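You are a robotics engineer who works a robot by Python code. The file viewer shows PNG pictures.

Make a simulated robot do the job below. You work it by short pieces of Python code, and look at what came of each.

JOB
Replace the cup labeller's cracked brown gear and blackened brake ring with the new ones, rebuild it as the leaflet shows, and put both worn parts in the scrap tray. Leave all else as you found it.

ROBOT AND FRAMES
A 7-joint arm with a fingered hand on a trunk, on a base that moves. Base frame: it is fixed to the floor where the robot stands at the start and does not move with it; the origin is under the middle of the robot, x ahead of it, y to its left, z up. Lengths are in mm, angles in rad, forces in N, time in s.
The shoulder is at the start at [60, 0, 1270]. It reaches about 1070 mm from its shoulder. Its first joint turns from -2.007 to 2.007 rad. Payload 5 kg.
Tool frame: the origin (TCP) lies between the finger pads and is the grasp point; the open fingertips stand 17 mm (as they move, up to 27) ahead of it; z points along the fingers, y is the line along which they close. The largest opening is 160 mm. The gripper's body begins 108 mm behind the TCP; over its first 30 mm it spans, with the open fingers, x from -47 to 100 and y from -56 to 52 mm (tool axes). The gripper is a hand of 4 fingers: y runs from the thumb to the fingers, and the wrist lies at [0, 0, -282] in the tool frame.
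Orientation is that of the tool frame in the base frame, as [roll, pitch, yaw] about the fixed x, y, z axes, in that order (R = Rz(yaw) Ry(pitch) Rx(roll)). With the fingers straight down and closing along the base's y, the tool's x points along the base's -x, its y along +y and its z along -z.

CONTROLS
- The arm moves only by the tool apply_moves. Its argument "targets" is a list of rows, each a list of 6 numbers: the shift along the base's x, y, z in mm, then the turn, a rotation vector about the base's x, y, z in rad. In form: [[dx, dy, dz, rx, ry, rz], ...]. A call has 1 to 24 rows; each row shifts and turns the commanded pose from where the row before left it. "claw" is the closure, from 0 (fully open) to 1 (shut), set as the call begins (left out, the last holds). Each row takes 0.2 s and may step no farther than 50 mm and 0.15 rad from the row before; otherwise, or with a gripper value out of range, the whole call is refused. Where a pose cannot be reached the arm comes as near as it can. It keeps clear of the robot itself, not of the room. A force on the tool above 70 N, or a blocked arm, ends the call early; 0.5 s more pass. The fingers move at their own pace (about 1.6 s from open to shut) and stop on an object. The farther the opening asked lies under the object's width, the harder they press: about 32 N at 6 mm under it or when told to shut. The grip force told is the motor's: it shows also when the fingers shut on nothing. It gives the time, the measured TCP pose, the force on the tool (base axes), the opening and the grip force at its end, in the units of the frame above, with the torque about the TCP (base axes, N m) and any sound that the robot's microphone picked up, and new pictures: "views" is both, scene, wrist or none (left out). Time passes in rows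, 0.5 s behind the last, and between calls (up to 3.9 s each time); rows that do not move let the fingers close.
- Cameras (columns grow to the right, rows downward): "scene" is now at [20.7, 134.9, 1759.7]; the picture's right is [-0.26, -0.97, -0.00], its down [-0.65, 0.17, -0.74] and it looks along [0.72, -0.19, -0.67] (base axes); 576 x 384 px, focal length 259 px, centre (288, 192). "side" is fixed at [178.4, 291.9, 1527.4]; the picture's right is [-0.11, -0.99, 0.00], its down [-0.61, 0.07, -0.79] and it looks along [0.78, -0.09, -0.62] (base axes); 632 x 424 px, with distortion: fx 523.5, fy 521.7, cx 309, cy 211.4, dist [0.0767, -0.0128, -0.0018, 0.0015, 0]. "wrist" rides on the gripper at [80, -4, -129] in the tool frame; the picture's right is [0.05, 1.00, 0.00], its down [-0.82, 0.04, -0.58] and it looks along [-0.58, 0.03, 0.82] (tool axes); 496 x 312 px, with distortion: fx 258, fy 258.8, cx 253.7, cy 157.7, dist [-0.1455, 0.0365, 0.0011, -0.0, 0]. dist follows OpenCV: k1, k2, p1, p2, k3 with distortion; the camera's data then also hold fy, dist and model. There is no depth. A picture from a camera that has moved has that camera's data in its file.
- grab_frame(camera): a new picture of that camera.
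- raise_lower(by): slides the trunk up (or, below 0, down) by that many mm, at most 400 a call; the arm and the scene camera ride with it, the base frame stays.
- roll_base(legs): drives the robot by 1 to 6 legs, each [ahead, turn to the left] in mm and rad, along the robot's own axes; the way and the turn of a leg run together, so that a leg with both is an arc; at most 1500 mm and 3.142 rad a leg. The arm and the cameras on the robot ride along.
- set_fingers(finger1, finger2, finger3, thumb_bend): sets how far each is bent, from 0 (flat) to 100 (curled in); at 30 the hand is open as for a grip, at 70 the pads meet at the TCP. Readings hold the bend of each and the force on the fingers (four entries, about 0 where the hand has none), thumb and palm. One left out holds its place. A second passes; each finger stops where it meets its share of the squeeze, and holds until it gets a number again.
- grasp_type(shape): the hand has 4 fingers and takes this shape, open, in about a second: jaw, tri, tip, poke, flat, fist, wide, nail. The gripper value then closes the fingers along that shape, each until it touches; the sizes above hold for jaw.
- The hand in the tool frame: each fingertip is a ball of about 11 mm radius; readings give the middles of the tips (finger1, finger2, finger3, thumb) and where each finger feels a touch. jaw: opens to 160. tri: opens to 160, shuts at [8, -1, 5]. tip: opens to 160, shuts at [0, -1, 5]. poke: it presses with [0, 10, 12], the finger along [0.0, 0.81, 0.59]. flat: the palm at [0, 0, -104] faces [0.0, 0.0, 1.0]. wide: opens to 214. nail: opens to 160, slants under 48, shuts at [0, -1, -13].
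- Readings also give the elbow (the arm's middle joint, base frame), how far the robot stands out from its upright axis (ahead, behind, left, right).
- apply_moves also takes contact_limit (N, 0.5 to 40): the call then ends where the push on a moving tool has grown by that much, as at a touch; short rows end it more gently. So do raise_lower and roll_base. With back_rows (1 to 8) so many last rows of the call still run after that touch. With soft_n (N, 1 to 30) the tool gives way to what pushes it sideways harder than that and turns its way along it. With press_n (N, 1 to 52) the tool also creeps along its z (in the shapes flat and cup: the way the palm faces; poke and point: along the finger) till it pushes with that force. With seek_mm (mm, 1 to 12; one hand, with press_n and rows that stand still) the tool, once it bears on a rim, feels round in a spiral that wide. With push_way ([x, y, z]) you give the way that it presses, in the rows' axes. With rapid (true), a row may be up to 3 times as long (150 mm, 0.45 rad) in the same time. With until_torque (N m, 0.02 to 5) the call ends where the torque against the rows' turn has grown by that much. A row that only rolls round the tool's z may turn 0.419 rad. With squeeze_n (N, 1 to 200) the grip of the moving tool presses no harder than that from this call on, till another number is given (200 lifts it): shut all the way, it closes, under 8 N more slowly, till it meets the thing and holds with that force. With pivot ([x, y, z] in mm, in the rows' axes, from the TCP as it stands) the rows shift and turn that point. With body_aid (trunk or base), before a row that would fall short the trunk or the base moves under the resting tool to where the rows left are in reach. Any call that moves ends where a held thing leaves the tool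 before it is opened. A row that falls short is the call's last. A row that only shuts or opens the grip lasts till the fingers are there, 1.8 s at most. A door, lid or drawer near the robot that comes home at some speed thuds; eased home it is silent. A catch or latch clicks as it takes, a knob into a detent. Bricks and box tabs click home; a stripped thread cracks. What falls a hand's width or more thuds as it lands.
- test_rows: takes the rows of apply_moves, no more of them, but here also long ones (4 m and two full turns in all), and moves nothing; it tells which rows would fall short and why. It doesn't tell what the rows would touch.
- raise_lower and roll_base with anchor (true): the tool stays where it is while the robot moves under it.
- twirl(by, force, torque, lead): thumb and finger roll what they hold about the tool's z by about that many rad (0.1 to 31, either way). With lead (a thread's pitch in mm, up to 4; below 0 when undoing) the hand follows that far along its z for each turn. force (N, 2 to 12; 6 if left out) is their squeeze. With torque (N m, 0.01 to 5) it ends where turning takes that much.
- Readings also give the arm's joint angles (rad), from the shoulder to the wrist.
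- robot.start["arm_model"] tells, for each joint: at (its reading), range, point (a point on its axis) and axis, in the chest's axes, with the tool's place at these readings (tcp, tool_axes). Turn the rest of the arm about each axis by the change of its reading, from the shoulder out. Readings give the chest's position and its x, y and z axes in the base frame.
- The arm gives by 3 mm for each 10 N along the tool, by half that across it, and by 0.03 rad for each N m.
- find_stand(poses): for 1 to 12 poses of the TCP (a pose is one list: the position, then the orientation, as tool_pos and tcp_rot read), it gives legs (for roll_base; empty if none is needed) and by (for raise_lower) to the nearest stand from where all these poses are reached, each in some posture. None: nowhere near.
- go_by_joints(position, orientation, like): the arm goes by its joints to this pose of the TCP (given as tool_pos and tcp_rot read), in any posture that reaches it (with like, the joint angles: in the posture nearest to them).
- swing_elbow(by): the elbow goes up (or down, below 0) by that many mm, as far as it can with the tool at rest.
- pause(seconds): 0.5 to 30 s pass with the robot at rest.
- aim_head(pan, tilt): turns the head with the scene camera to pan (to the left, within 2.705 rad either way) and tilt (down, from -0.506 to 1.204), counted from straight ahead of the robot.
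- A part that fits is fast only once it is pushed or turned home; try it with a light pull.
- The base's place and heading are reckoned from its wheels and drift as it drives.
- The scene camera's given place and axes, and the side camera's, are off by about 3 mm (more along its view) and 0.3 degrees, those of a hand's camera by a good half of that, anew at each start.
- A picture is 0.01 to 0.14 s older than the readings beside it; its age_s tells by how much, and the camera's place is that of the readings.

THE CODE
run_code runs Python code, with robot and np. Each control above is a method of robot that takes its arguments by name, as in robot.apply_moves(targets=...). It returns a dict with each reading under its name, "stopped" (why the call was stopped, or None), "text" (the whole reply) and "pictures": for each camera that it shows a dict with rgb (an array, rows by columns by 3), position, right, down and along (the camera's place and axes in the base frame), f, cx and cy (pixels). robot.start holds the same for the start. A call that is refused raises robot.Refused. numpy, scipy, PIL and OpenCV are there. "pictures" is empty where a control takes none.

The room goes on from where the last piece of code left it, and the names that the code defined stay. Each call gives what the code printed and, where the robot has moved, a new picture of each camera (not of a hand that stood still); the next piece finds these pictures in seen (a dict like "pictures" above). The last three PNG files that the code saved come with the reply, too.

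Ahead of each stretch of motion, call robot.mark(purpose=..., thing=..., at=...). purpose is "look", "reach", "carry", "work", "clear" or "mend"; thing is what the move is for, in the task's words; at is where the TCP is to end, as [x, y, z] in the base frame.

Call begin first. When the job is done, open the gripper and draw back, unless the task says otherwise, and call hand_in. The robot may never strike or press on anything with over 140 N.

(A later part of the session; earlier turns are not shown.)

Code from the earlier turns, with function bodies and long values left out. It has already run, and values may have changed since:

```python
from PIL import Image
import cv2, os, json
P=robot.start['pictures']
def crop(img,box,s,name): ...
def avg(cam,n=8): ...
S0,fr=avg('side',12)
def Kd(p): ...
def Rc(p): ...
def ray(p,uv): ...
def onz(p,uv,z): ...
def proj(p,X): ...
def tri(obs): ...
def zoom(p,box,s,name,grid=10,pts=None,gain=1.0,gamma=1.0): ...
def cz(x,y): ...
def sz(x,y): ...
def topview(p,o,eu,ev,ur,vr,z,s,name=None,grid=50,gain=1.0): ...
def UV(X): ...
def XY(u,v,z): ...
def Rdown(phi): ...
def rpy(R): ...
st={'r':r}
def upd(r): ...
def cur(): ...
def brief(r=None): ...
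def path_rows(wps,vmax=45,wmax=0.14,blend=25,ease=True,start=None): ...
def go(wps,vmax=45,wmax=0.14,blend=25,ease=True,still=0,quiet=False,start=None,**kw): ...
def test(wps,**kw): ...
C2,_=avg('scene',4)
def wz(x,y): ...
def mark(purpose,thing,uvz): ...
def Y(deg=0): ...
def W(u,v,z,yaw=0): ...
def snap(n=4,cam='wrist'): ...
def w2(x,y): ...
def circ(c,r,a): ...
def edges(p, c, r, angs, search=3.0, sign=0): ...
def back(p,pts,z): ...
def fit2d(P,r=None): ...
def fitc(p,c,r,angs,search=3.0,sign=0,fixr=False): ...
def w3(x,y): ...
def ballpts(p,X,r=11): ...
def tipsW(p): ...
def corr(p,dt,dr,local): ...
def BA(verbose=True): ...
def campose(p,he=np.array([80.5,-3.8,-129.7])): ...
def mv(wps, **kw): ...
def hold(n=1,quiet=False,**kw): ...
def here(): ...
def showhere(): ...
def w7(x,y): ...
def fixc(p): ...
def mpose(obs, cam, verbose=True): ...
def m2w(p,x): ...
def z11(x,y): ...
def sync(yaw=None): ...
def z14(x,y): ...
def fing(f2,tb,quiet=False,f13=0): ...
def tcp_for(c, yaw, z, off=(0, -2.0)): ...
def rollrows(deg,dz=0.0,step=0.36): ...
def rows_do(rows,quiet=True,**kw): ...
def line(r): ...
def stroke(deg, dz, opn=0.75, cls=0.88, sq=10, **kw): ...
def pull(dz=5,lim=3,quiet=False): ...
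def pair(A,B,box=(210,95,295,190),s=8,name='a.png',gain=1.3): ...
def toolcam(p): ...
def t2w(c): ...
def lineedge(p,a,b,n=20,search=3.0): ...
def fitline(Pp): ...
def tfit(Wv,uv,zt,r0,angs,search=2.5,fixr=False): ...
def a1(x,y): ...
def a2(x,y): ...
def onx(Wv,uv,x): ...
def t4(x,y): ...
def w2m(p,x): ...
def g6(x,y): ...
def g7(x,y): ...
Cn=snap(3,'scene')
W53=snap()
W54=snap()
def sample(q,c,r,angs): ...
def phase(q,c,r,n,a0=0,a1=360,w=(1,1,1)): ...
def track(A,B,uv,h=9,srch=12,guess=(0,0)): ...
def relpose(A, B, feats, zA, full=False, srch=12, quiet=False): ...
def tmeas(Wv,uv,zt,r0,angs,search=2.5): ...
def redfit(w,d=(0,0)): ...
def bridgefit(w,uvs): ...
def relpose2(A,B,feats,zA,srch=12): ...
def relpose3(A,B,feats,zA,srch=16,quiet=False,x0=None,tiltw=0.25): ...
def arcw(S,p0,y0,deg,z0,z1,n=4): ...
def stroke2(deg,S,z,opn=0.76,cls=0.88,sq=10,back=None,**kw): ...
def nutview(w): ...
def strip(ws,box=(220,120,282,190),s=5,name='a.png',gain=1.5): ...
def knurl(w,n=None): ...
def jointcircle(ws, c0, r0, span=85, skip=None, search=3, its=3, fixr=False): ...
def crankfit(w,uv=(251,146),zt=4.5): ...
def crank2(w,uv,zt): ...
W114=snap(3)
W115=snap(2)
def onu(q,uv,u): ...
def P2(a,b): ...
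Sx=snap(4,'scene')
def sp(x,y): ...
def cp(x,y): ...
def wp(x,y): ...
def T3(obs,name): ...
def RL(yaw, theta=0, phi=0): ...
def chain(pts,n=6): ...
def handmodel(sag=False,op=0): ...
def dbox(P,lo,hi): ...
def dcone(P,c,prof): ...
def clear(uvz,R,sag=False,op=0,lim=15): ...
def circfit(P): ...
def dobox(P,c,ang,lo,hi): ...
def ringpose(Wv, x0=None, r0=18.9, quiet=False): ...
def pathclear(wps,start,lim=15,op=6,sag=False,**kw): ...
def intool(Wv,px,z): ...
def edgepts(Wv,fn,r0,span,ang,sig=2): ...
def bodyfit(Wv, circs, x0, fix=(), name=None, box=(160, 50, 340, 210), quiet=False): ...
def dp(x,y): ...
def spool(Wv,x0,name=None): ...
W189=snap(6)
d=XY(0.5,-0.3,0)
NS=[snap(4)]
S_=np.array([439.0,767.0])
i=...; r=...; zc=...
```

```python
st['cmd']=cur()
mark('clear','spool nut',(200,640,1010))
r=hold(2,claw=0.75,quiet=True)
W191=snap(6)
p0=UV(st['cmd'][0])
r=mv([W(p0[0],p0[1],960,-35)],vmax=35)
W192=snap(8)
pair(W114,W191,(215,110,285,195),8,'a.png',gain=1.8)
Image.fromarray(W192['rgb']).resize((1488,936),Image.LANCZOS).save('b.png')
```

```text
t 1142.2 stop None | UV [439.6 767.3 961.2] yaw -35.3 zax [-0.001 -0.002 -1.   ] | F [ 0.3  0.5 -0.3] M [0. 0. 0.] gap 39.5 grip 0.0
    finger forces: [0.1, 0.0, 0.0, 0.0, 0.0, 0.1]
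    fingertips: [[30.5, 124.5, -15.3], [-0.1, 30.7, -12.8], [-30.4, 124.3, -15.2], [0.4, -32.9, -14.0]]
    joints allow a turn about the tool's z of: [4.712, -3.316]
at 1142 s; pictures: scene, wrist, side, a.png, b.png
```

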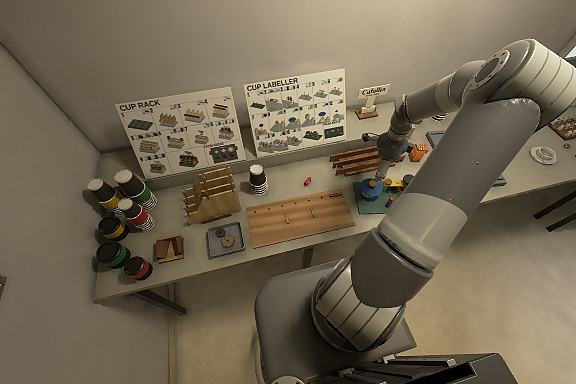

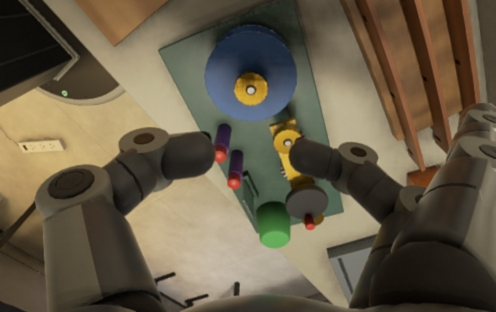

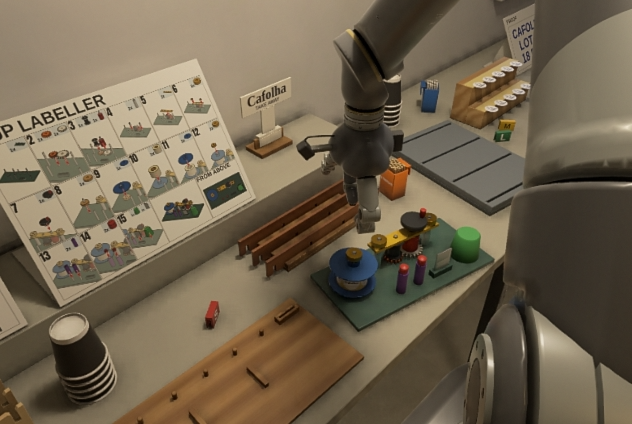

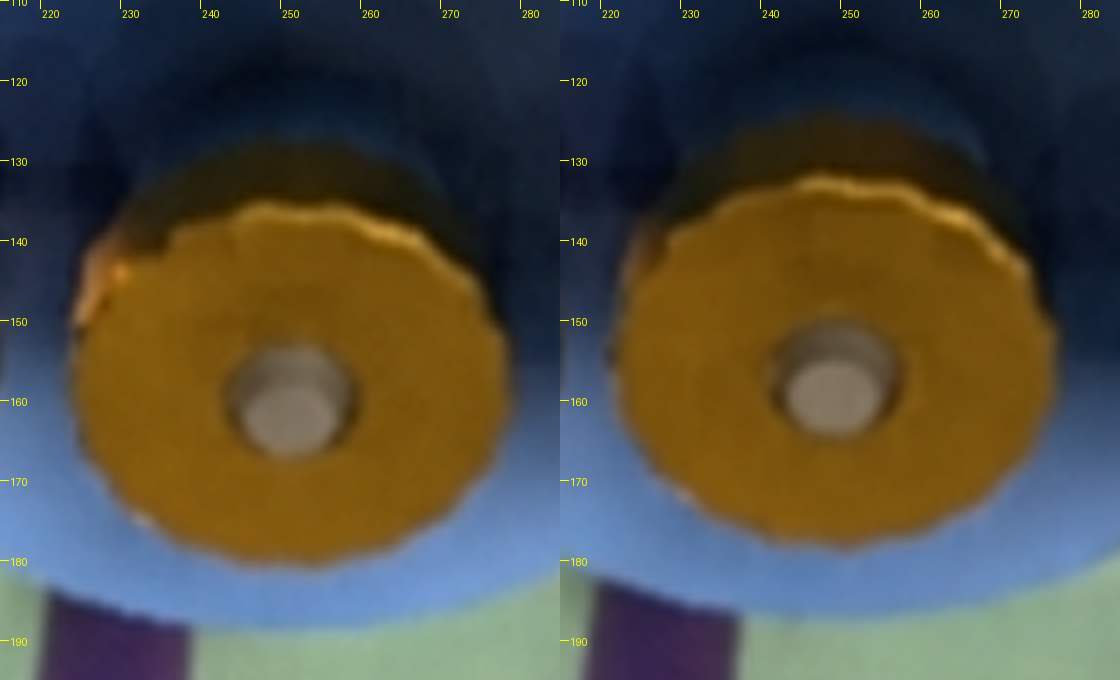

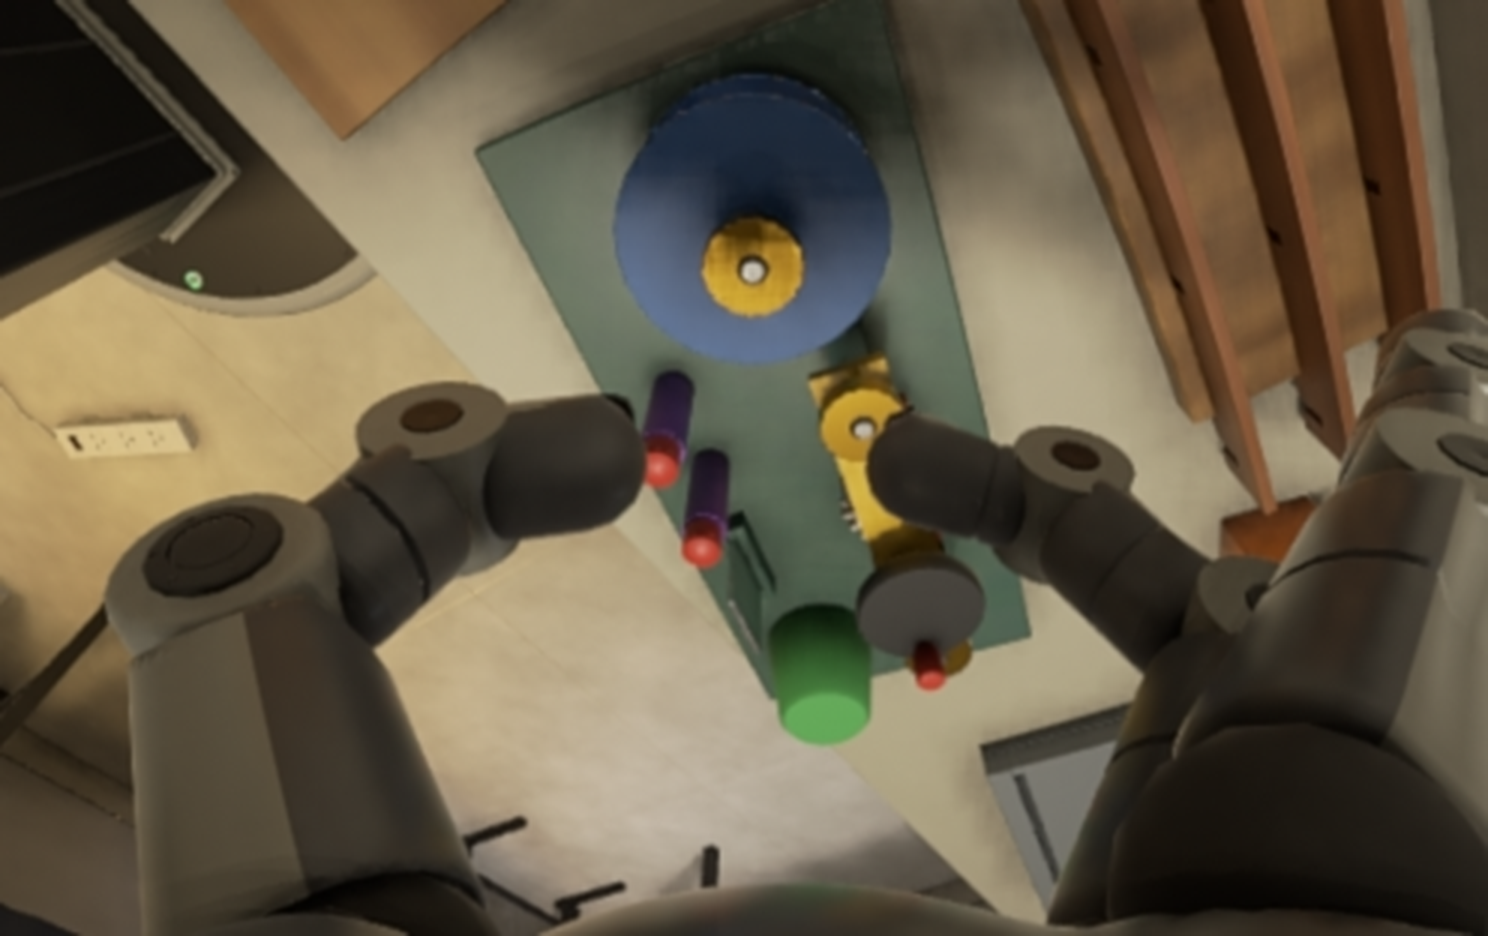

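```python
mark('clear','cup labeller',(365,655,1040))
r=mv([W(365,655,1040,-35)],vmax=35,claw=0.0)
DF=snap(10,'side');SF=snap(10,'scene');WF=snap(8)
S00=S0 if isinstance(S0,dict) and np.asarray(S0['rgb']).shape[0]==424 else P['side']
pair(S00,DF,(300,190,500,335),4,'a.png',gain=1.25)
pair(C2,SF,(80,150,370,290),2.7,'b.png',gain=1.25)
zoom(DF,(0,50,270,320),4.5,'c.png',gain=1.2,grid=0)
```

```text
t 1143.9 stop None | UV [ 365.1  655.7 1039.5] yaw -35.5 zax [ 0.002 -0.002 -1.   ] | F [ 0.3 -0.1  0. ] M [-0.03  0.06  0.  ] gap 159.1 grip 0.0
    finger forces: [0.0, 0.0, 0.0, 0.1, 0.0, 0.1]
    fingertips: [[30.5, 124.5, -15.3], [0.3, 90.9, 5.8], [-30.4, 124.3, -15.2], [0.3, -92.4, 4.8]]
    joints allow a turn about the tool's z of: [5.411, -3.491]
at 1144 s; pictures: scene, wrist, side, a.png, b.png, c.png
```

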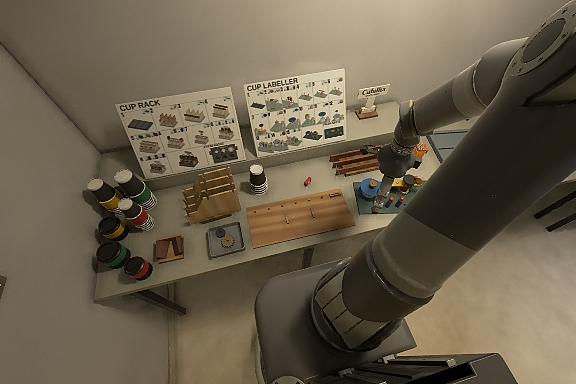

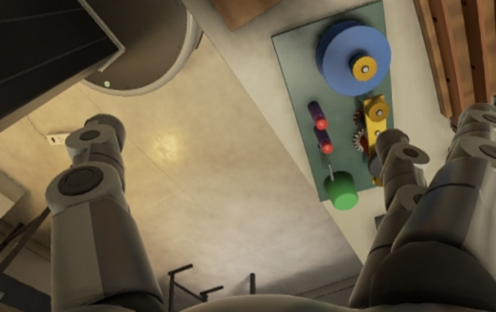

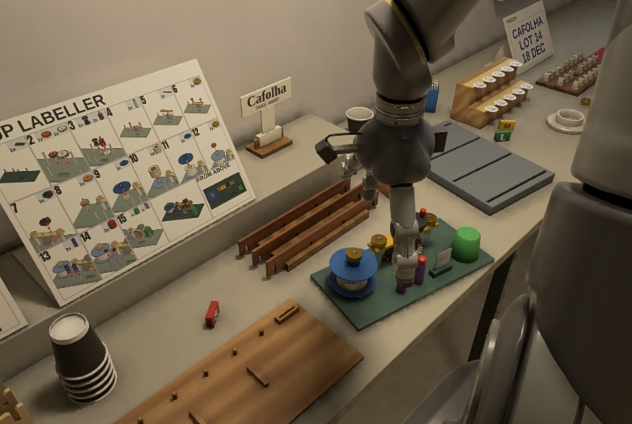

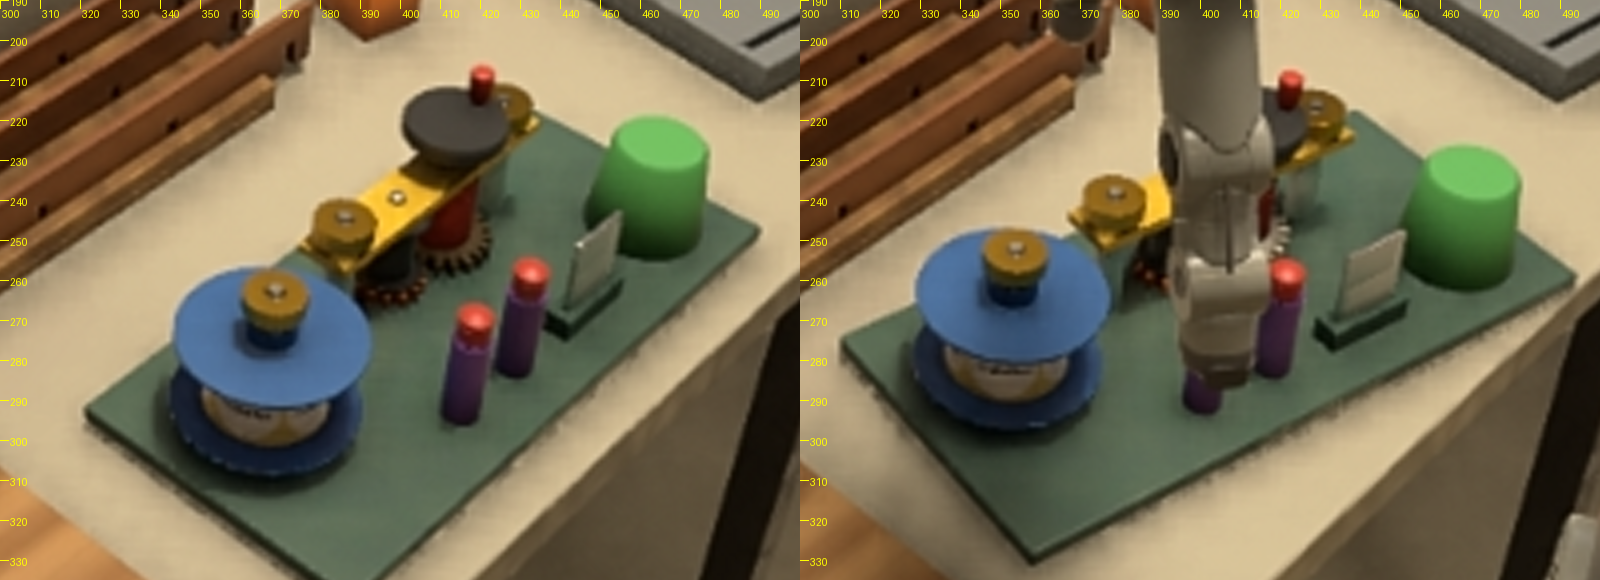

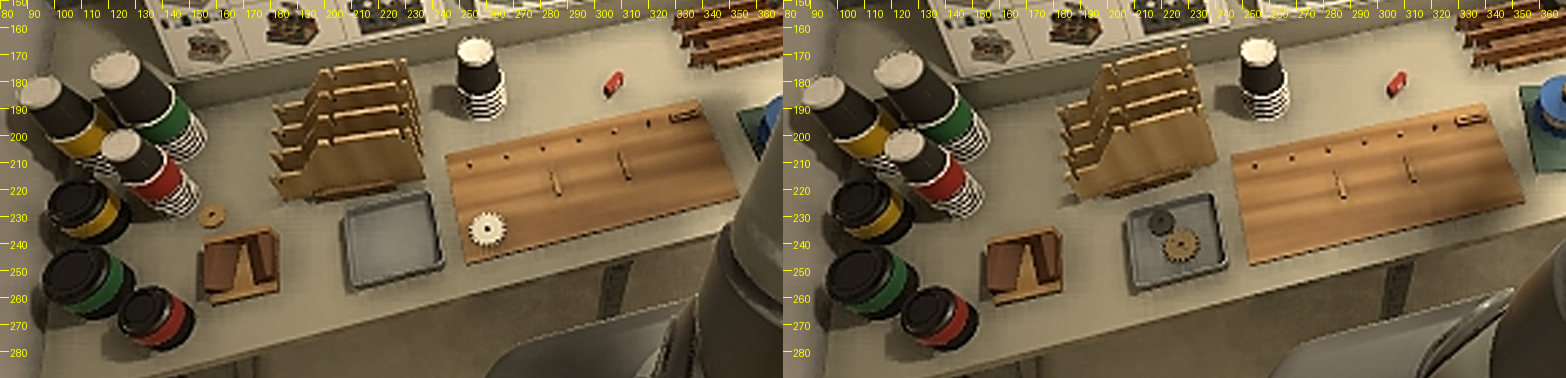

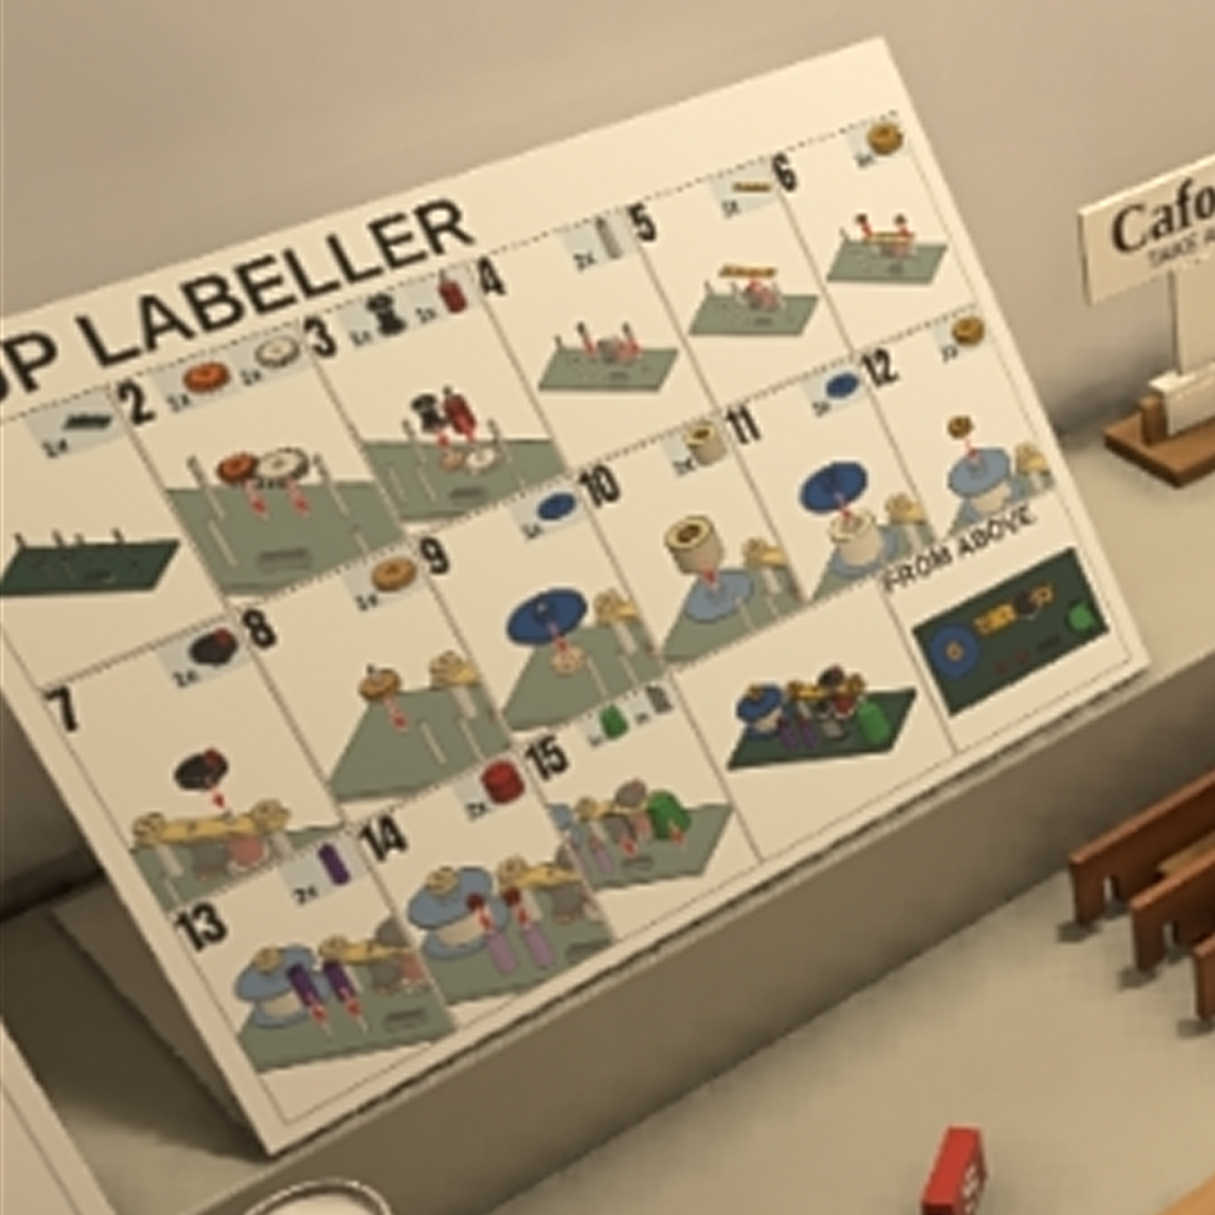

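```python
ims=[topview(p_,XY(0,0,0),XY(1,0,0),XY(0,1,0),(-380,-60),(620,1080),781,2.2,None,grid=20,gain=1.3) for p_ in (C2,SF)]
im=Image.new('RGB',(ims[0].width*2,ims[0].height));im.paste(ims[0],(0,0));im.paste(ims[1],(ims[0].width,0));im.save('a.png')
def dif(A,B):
    a=A['rgb'].astype(np.float32);b=B['rgb'].astype(np.float32);b*=np.median(a)/np.median(b)
    return np.clip(np.abs(a-b)*4,0,255).astype(np.uint8)
o=[cv2.resize(dif(A,SF)[140:300,80:380],None,fx=3.5,fy=3.5,interpolation=cv2.INTER_CUBIC) for A in (C2,Sx)]
Image.fromarray(np.vstack(o)).save('b.png')
Image.fromarray(cv2.resize(dif(S00,DF),None,fx=2,fy=2)).save('c.png')
for k_,v_ in list(globals().items()):
    if isinstance(v_,dict) and 'rgb' in v_ and np.asarray(v_['rgb']).shape[0]==384: print(k_,end=' ')
```

```text
C0 C1 C2 Cn S141 sq Sx Sy SF
at 1144 s; pictures: a.png, b.png, c.png
```

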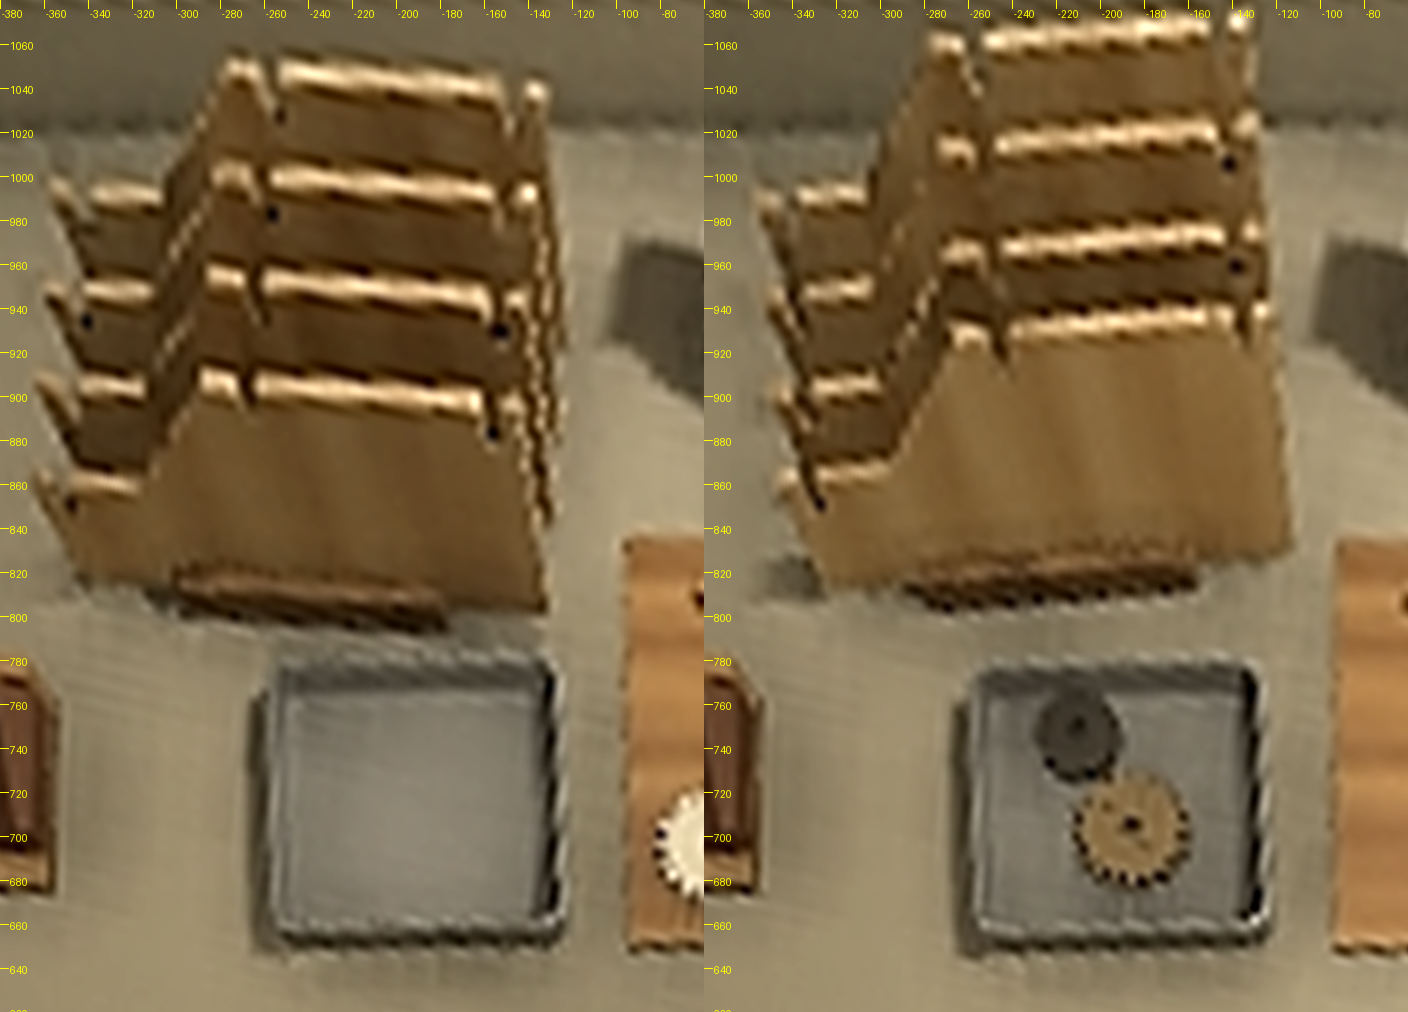

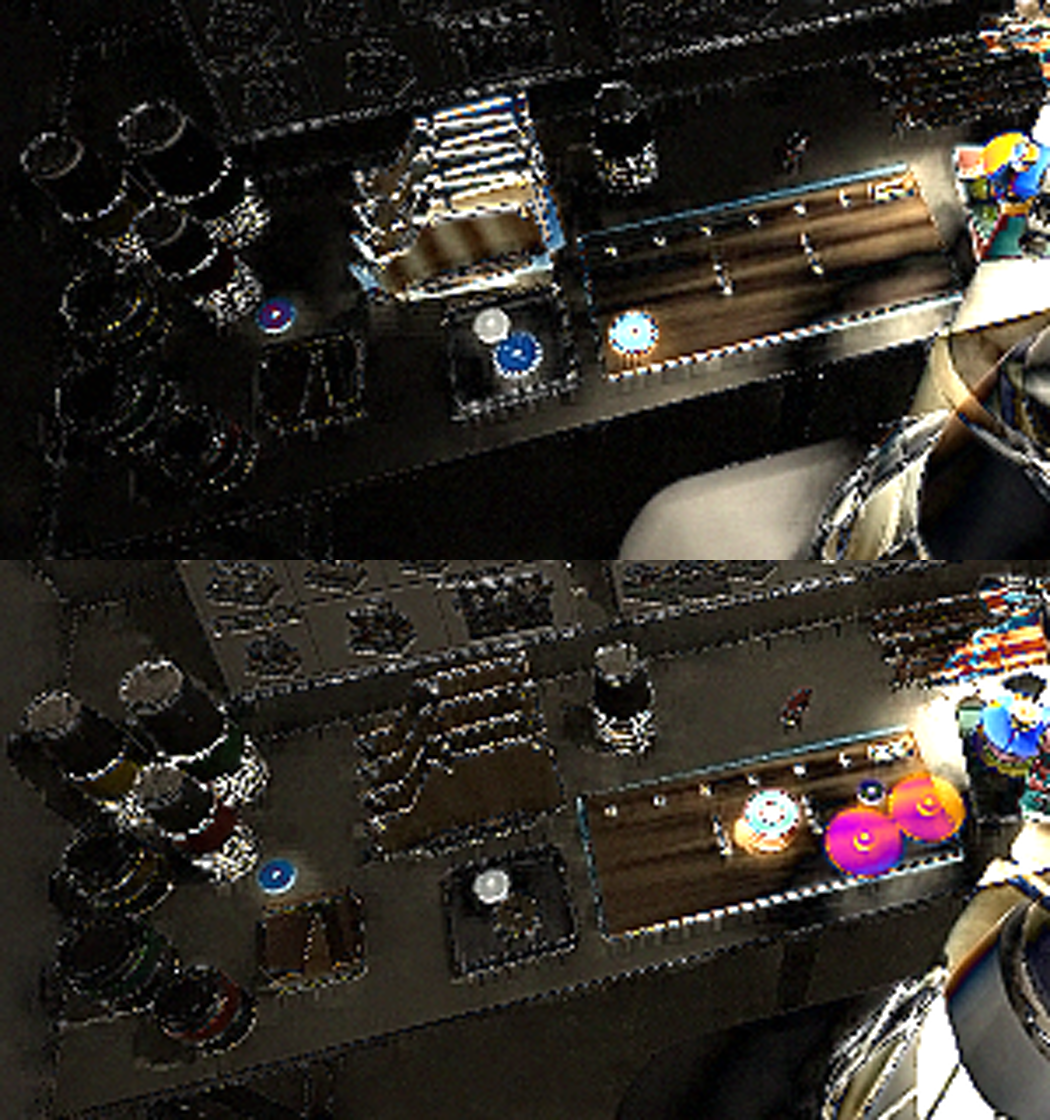

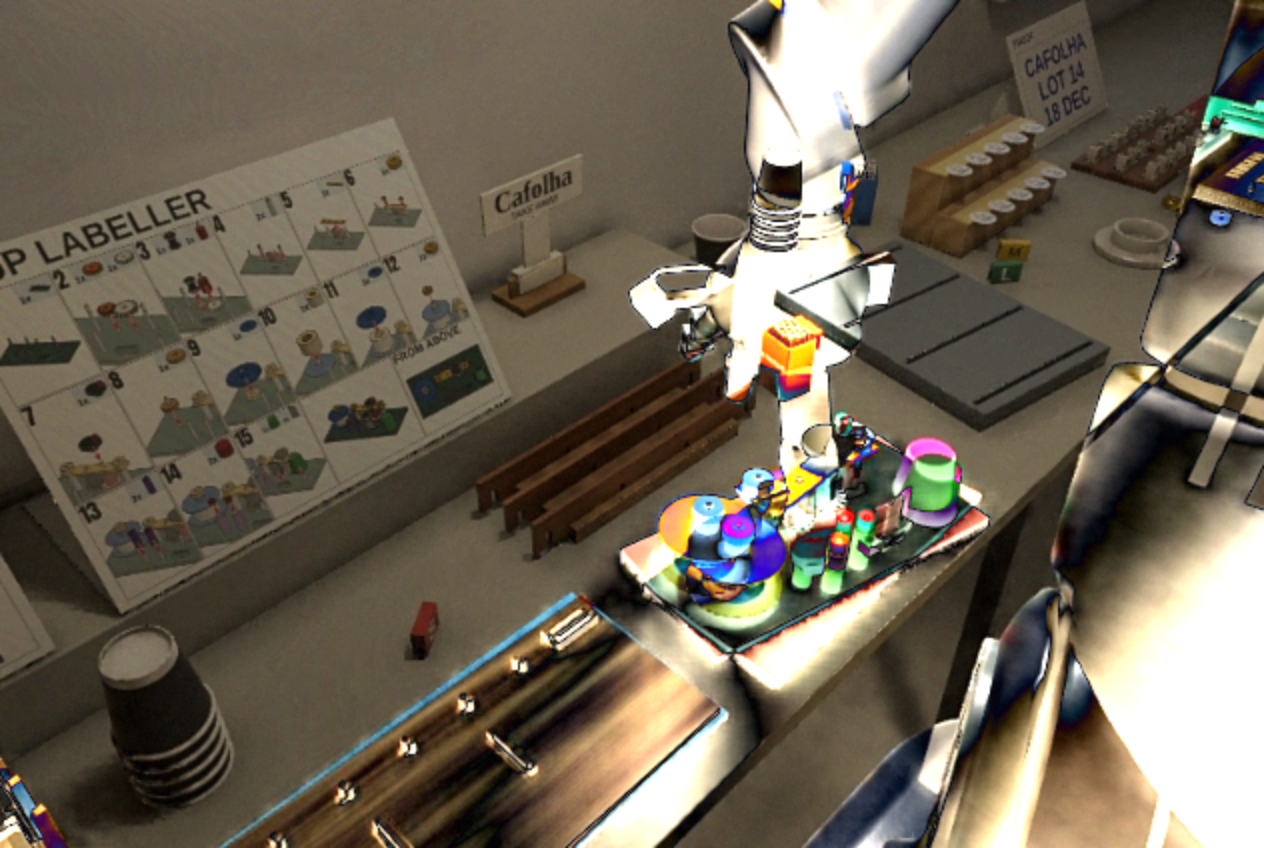

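```python
ims=[Image.fromarray(w_['rgb']).resize((744,468),Image.LANCZOS) for w_ in (W53,W54)]
ims.append(zoom(Cn,(160,150,284,228),6,None,grid=0,gain=1.3));ims.append(zoom(C2,(160,150,284,228),6,None,grid=0,gain=1.3))
im=Image.new('RGB',(1488,936))
for i,a in enumerate(ims): im.paste(a,((i%2)*744,(i//2)*468))
im.save('a.png')
zoom(WF,(250,0,430,220),5,'b.png',grid=0,gain=1.2)
```

```text
at 1144 s; pictures: a.png, b.png
```

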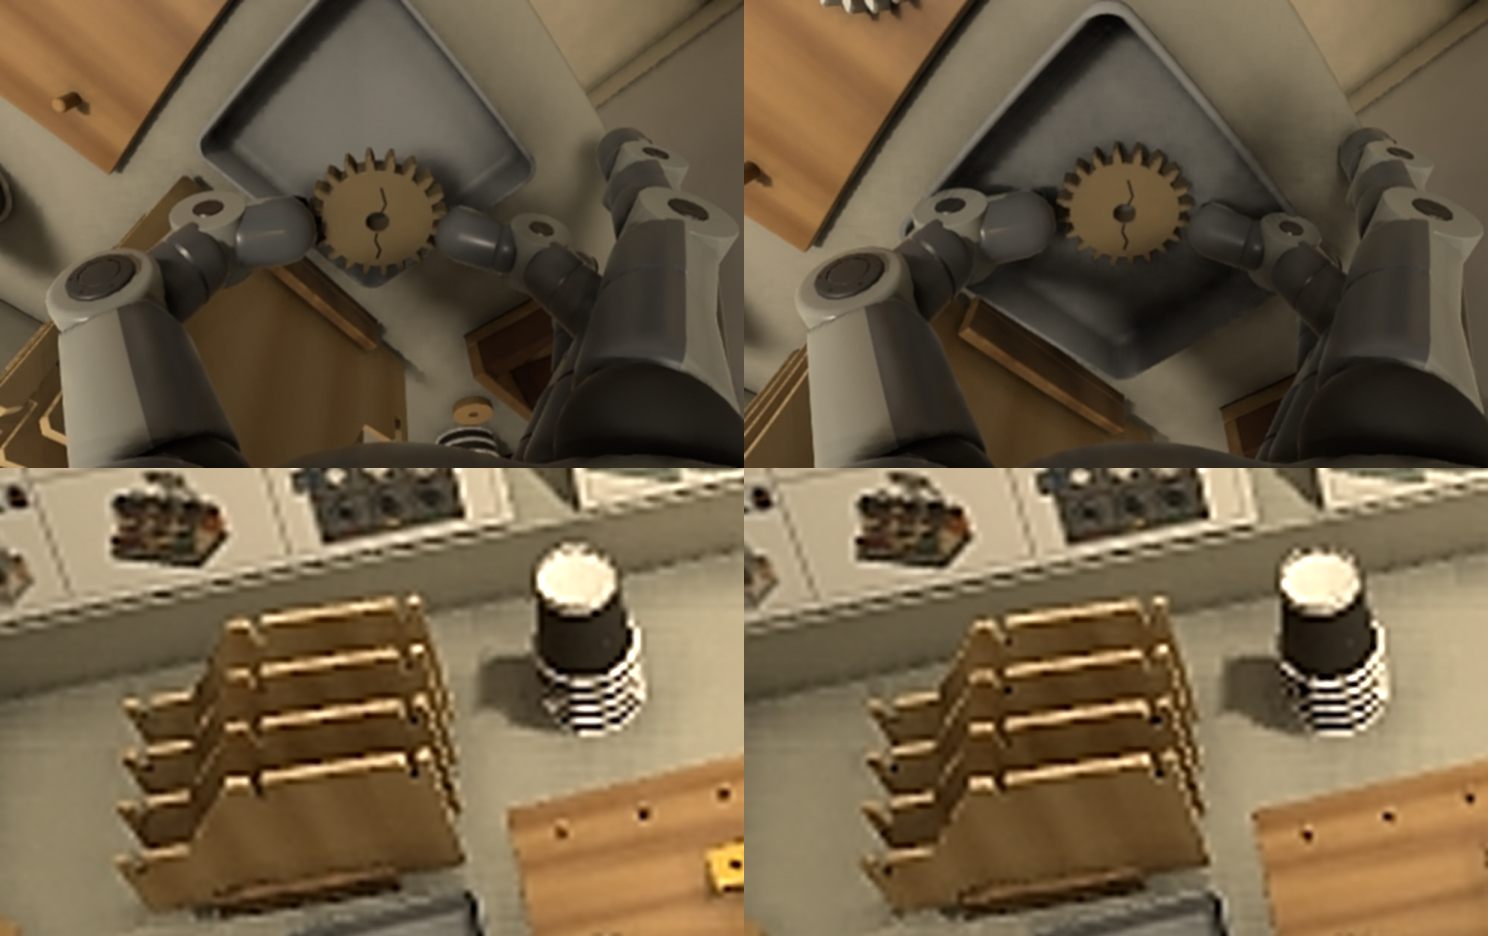

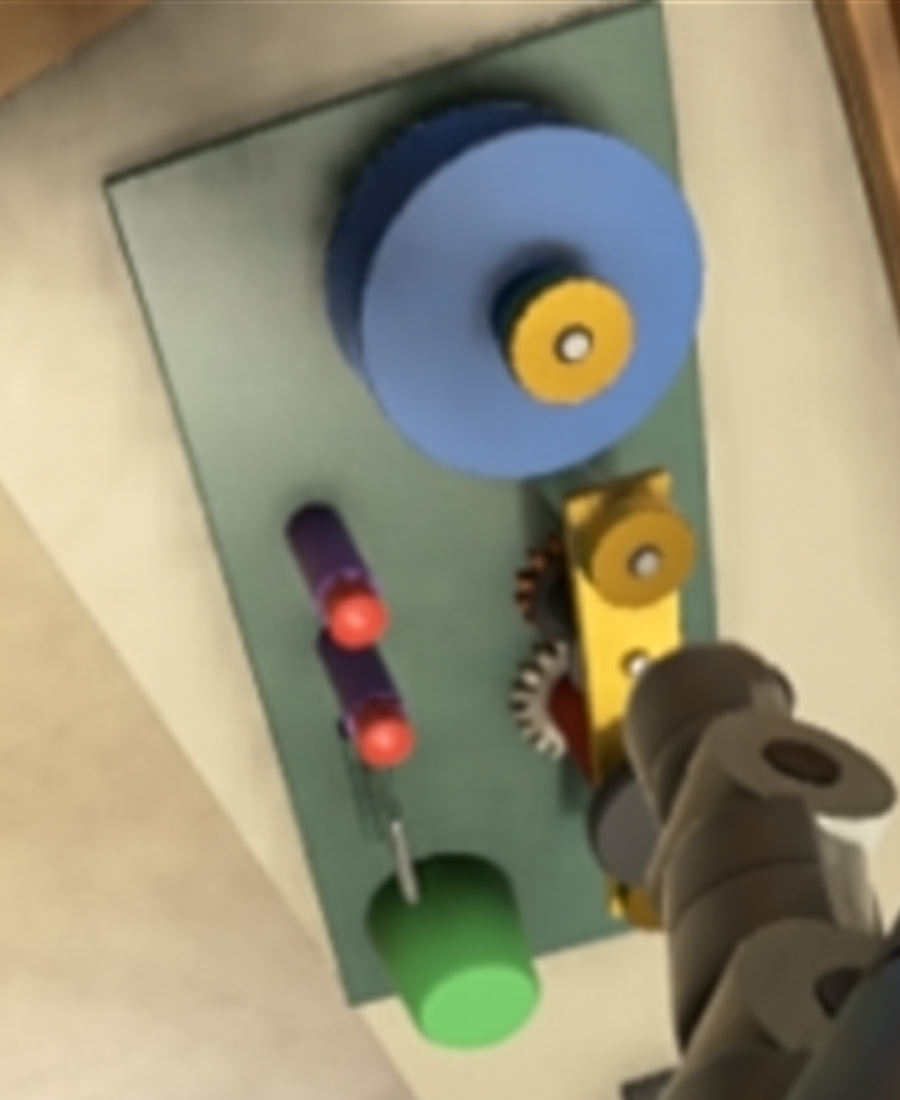

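Request:
hand_in()

```text
Handed in.
```

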